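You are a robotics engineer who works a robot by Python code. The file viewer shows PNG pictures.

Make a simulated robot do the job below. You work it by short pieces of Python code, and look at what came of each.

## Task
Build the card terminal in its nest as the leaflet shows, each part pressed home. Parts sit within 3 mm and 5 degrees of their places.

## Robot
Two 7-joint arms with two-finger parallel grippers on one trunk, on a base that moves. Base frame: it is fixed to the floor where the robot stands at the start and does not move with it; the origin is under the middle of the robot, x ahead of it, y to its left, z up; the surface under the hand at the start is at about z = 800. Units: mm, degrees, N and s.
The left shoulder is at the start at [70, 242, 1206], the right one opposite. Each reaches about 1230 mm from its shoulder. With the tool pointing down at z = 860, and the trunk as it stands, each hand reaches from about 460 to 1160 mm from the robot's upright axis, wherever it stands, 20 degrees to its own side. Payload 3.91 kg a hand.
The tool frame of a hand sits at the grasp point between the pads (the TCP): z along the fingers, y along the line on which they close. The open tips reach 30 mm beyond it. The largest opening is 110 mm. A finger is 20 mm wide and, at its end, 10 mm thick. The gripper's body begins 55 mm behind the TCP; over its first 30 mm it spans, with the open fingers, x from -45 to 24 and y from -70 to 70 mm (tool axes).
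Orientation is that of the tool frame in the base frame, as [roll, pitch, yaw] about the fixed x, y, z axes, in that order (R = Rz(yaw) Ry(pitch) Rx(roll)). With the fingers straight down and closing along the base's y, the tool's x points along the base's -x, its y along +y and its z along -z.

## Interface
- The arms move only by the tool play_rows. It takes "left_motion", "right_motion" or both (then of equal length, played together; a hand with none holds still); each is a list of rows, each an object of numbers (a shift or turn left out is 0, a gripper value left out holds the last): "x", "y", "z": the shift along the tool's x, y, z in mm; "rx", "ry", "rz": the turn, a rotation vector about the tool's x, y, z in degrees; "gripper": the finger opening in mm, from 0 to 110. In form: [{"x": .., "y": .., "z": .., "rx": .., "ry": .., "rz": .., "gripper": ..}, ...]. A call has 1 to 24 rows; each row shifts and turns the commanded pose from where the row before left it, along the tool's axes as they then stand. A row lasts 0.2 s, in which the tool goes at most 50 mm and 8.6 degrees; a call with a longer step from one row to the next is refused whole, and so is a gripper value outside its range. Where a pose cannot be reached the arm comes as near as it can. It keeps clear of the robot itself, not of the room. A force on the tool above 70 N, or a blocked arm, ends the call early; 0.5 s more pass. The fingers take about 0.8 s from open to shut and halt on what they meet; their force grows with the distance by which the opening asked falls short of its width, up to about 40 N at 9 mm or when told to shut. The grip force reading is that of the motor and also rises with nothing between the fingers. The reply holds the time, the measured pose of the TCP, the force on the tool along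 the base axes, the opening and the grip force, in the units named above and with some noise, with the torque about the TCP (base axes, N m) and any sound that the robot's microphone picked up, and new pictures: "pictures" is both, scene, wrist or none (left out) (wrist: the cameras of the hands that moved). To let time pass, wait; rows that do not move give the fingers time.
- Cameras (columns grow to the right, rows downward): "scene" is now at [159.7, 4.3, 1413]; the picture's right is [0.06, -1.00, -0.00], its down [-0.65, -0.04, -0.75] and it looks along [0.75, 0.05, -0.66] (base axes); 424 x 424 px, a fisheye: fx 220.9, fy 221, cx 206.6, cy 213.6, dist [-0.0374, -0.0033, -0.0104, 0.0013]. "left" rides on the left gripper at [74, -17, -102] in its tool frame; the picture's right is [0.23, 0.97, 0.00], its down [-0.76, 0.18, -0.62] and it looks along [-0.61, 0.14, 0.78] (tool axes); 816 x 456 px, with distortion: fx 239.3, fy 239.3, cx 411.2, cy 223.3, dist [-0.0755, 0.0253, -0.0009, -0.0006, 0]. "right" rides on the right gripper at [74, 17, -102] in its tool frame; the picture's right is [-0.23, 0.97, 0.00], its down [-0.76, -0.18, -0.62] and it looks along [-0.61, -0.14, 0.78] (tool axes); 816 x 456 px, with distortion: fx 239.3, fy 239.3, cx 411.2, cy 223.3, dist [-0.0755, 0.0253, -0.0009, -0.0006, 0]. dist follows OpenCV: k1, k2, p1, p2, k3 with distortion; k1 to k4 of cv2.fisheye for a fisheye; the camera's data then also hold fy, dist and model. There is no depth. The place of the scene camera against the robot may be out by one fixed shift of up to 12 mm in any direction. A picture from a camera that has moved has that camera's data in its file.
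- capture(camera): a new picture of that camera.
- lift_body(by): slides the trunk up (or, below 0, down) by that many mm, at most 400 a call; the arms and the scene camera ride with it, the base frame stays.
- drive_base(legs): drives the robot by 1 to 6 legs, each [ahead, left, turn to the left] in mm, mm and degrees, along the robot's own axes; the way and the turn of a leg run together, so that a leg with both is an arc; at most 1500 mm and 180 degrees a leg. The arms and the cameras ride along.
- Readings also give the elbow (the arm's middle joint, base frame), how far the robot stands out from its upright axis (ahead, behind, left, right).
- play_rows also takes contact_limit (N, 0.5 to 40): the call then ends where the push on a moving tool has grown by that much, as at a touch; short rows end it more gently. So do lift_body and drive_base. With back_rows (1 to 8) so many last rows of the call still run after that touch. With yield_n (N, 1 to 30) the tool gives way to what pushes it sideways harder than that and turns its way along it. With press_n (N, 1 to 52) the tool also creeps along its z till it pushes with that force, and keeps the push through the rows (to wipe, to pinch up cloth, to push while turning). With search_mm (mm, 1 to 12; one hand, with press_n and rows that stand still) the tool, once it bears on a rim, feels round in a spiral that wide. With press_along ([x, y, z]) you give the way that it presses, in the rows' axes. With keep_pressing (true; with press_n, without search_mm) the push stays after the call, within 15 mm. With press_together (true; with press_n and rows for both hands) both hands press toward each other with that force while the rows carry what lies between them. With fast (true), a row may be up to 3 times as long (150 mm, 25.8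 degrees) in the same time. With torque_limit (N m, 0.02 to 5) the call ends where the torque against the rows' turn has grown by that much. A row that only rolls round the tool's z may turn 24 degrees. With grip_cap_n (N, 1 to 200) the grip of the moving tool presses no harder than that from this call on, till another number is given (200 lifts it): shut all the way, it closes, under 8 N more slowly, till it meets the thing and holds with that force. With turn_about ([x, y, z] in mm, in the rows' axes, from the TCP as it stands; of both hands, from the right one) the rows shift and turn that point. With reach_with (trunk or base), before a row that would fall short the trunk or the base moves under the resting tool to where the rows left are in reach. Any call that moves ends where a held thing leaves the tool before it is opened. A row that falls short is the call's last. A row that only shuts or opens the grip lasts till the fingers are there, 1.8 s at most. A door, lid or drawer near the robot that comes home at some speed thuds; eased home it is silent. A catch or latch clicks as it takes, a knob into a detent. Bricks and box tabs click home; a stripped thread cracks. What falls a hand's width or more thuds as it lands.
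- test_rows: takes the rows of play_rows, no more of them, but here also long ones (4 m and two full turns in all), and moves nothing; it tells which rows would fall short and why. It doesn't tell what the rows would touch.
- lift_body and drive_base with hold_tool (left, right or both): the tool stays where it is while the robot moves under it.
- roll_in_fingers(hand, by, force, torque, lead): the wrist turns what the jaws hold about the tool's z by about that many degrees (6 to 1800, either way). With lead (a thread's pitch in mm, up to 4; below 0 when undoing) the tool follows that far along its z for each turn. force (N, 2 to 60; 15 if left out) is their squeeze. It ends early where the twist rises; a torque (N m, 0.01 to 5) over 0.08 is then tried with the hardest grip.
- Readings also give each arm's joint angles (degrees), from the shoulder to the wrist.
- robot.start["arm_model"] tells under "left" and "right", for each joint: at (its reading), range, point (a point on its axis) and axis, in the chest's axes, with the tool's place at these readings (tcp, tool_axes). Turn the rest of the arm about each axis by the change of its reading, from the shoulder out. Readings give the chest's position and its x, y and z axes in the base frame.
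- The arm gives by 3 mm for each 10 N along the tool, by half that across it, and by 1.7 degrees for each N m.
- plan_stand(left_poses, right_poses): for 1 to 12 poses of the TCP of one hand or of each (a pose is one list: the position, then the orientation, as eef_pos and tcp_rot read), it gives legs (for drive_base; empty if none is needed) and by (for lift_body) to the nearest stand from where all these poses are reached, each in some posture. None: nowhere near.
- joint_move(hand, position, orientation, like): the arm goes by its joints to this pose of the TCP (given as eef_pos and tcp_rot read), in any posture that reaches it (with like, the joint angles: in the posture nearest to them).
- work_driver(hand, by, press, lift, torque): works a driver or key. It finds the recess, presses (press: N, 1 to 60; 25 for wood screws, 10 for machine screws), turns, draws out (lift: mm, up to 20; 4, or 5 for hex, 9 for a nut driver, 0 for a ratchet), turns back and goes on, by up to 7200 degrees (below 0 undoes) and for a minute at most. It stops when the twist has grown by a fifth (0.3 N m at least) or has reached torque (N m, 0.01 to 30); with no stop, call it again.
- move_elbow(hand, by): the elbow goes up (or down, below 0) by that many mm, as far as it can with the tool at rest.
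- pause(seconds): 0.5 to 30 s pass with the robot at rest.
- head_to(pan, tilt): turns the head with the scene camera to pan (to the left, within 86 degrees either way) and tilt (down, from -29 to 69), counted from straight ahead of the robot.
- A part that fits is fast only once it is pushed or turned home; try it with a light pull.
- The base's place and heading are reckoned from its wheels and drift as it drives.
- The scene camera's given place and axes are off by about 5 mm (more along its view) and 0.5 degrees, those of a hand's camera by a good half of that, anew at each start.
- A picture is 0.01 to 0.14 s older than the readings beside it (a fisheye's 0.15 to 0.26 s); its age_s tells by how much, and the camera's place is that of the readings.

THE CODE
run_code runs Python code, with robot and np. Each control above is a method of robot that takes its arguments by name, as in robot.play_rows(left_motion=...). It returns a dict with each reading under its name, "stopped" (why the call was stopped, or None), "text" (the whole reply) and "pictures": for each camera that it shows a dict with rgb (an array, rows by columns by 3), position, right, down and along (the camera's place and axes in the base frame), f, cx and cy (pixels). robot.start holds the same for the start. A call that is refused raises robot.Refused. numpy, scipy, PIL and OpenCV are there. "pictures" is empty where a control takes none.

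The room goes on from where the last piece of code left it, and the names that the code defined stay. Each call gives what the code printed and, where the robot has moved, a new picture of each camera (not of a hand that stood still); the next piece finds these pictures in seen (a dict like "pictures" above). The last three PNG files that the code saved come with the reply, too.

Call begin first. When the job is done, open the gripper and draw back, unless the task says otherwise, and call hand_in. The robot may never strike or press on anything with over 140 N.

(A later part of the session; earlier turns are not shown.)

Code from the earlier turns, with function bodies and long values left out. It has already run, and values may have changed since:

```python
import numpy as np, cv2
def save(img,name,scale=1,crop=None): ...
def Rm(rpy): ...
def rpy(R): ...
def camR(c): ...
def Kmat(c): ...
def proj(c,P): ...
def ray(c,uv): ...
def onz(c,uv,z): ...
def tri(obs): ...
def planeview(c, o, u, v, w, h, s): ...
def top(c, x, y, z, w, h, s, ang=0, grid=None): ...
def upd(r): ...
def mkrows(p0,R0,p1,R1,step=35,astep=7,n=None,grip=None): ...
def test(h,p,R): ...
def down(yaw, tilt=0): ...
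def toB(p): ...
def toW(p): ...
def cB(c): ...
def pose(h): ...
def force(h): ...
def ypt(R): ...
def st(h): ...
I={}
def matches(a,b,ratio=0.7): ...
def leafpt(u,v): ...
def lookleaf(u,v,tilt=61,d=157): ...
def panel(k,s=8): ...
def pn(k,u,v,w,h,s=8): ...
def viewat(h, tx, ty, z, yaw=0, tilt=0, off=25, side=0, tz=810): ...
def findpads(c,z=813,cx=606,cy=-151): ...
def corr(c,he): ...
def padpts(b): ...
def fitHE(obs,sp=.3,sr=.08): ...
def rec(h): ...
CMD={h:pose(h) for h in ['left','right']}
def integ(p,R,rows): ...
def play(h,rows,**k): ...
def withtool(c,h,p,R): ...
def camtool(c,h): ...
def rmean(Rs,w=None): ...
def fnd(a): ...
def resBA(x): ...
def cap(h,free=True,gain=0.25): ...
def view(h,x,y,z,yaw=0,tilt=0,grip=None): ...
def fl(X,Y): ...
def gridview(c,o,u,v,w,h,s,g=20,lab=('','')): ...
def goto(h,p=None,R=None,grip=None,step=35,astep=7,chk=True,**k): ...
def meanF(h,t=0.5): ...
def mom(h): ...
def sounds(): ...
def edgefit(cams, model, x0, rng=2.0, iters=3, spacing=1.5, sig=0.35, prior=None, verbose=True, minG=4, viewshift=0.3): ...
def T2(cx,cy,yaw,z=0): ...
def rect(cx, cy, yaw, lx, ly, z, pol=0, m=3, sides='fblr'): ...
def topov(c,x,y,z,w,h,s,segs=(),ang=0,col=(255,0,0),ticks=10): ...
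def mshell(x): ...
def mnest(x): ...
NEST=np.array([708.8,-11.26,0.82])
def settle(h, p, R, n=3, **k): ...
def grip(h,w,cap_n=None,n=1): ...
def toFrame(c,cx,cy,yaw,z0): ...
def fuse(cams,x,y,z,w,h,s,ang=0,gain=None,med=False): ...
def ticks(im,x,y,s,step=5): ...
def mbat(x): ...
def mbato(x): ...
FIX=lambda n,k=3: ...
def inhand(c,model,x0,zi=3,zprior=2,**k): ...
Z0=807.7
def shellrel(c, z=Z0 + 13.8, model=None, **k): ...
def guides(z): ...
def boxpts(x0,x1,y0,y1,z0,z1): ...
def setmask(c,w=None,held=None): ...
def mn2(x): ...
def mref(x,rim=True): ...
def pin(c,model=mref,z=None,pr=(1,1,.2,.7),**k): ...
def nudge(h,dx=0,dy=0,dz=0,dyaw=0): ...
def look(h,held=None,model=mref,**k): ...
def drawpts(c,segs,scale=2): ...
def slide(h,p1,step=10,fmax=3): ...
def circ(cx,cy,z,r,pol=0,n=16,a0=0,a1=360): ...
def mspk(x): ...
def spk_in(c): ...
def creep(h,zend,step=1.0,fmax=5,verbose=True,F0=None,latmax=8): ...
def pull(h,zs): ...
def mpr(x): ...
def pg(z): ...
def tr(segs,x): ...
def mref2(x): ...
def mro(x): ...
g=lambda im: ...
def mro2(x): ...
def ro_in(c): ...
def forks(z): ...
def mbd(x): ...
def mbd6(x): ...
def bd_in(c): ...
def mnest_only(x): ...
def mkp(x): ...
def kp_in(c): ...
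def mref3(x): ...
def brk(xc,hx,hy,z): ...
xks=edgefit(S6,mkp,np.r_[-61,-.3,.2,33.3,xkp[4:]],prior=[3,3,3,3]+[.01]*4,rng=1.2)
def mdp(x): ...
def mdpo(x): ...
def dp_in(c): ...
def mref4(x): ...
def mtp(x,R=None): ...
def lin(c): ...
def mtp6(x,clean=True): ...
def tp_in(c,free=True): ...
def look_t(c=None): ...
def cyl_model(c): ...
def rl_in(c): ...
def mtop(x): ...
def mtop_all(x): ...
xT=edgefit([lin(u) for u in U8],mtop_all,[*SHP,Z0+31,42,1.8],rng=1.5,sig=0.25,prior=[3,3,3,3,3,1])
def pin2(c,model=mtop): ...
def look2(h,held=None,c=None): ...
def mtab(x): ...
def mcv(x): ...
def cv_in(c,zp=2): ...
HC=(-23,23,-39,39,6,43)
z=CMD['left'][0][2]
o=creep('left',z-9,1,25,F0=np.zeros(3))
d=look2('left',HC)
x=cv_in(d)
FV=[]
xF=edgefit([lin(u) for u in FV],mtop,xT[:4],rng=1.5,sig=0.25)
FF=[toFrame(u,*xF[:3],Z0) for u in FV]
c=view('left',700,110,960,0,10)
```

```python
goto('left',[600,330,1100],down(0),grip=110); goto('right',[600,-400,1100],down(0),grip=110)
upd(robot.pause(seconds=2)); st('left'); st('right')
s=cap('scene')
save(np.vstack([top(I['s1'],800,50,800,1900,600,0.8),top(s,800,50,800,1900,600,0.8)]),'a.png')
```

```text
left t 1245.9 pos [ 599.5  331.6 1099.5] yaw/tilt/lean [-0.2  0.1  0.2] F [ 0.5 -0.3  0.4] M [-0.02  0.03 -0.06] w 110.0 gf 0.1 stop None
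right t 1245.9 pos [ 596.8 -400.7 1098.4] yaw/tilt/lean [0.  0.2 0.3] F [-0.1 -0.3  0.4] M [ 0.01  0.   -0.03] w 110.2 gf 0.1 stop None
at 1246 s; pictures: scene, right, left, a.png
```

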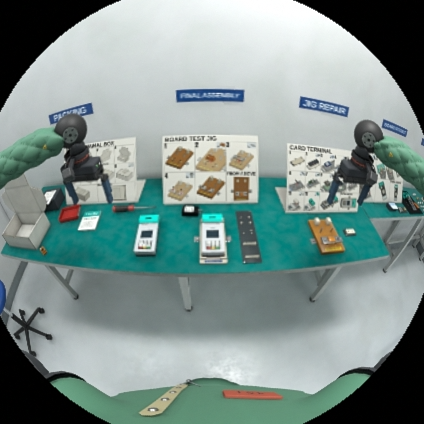

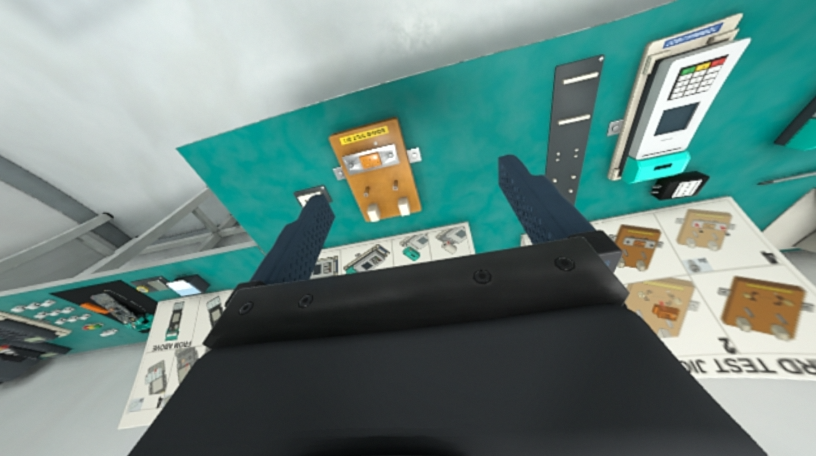

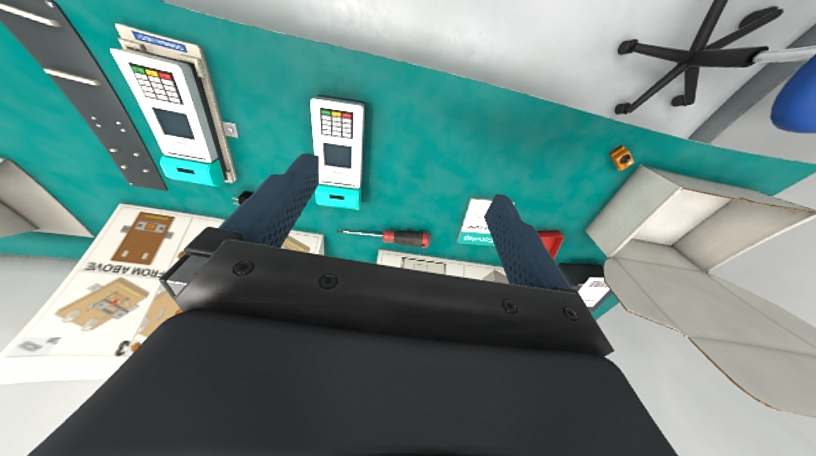

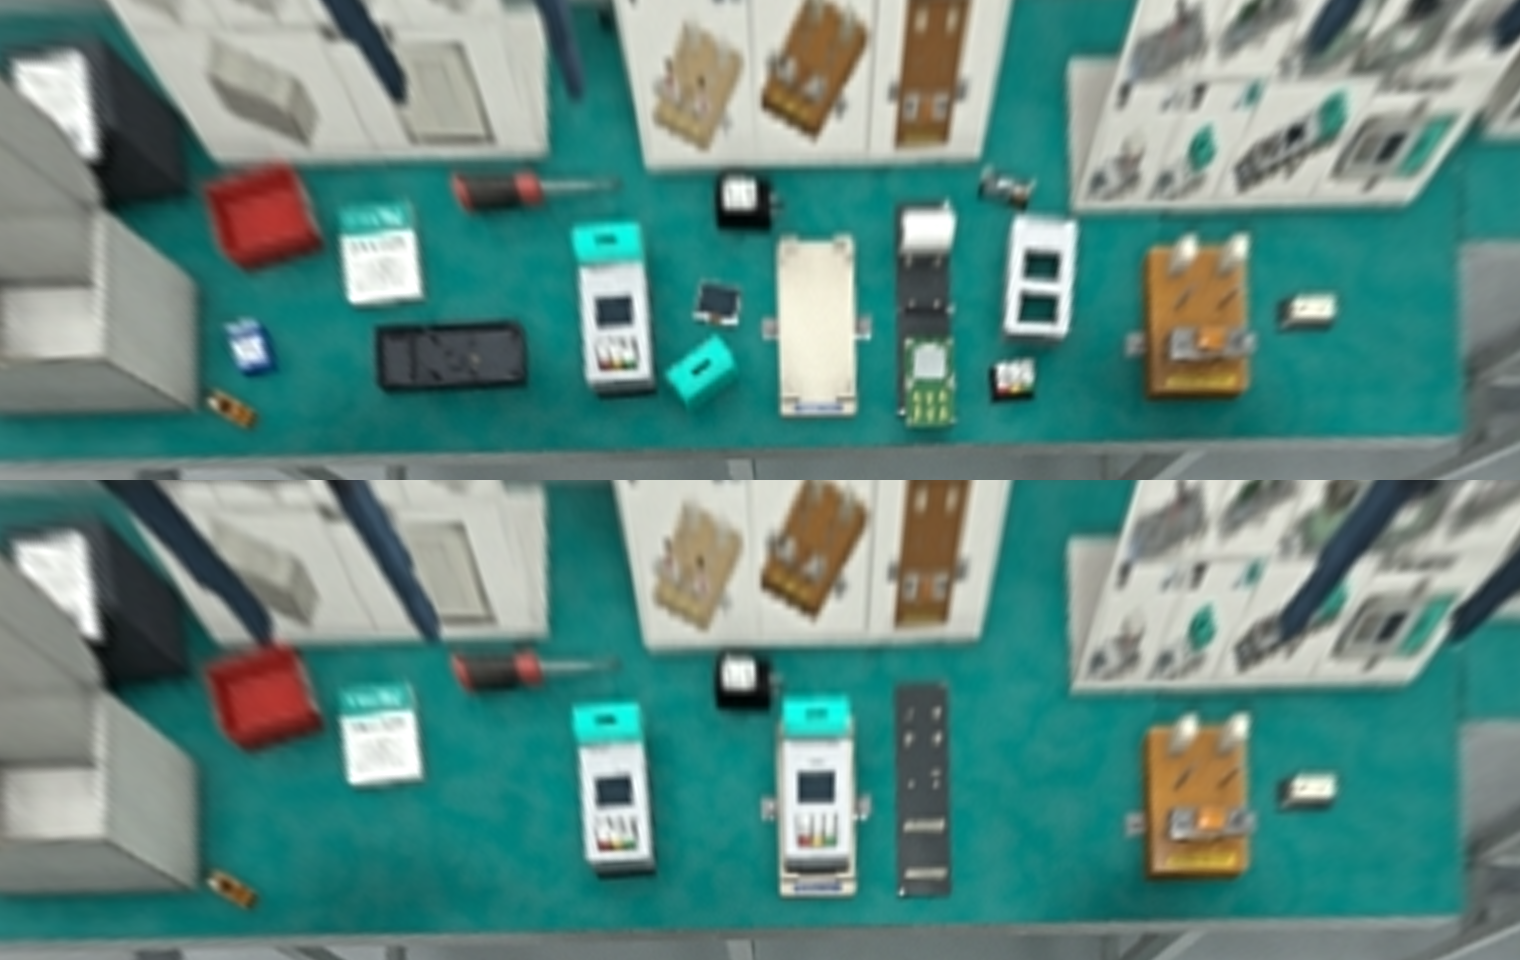

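Request:
hand_in()

```text
Handed in.
```

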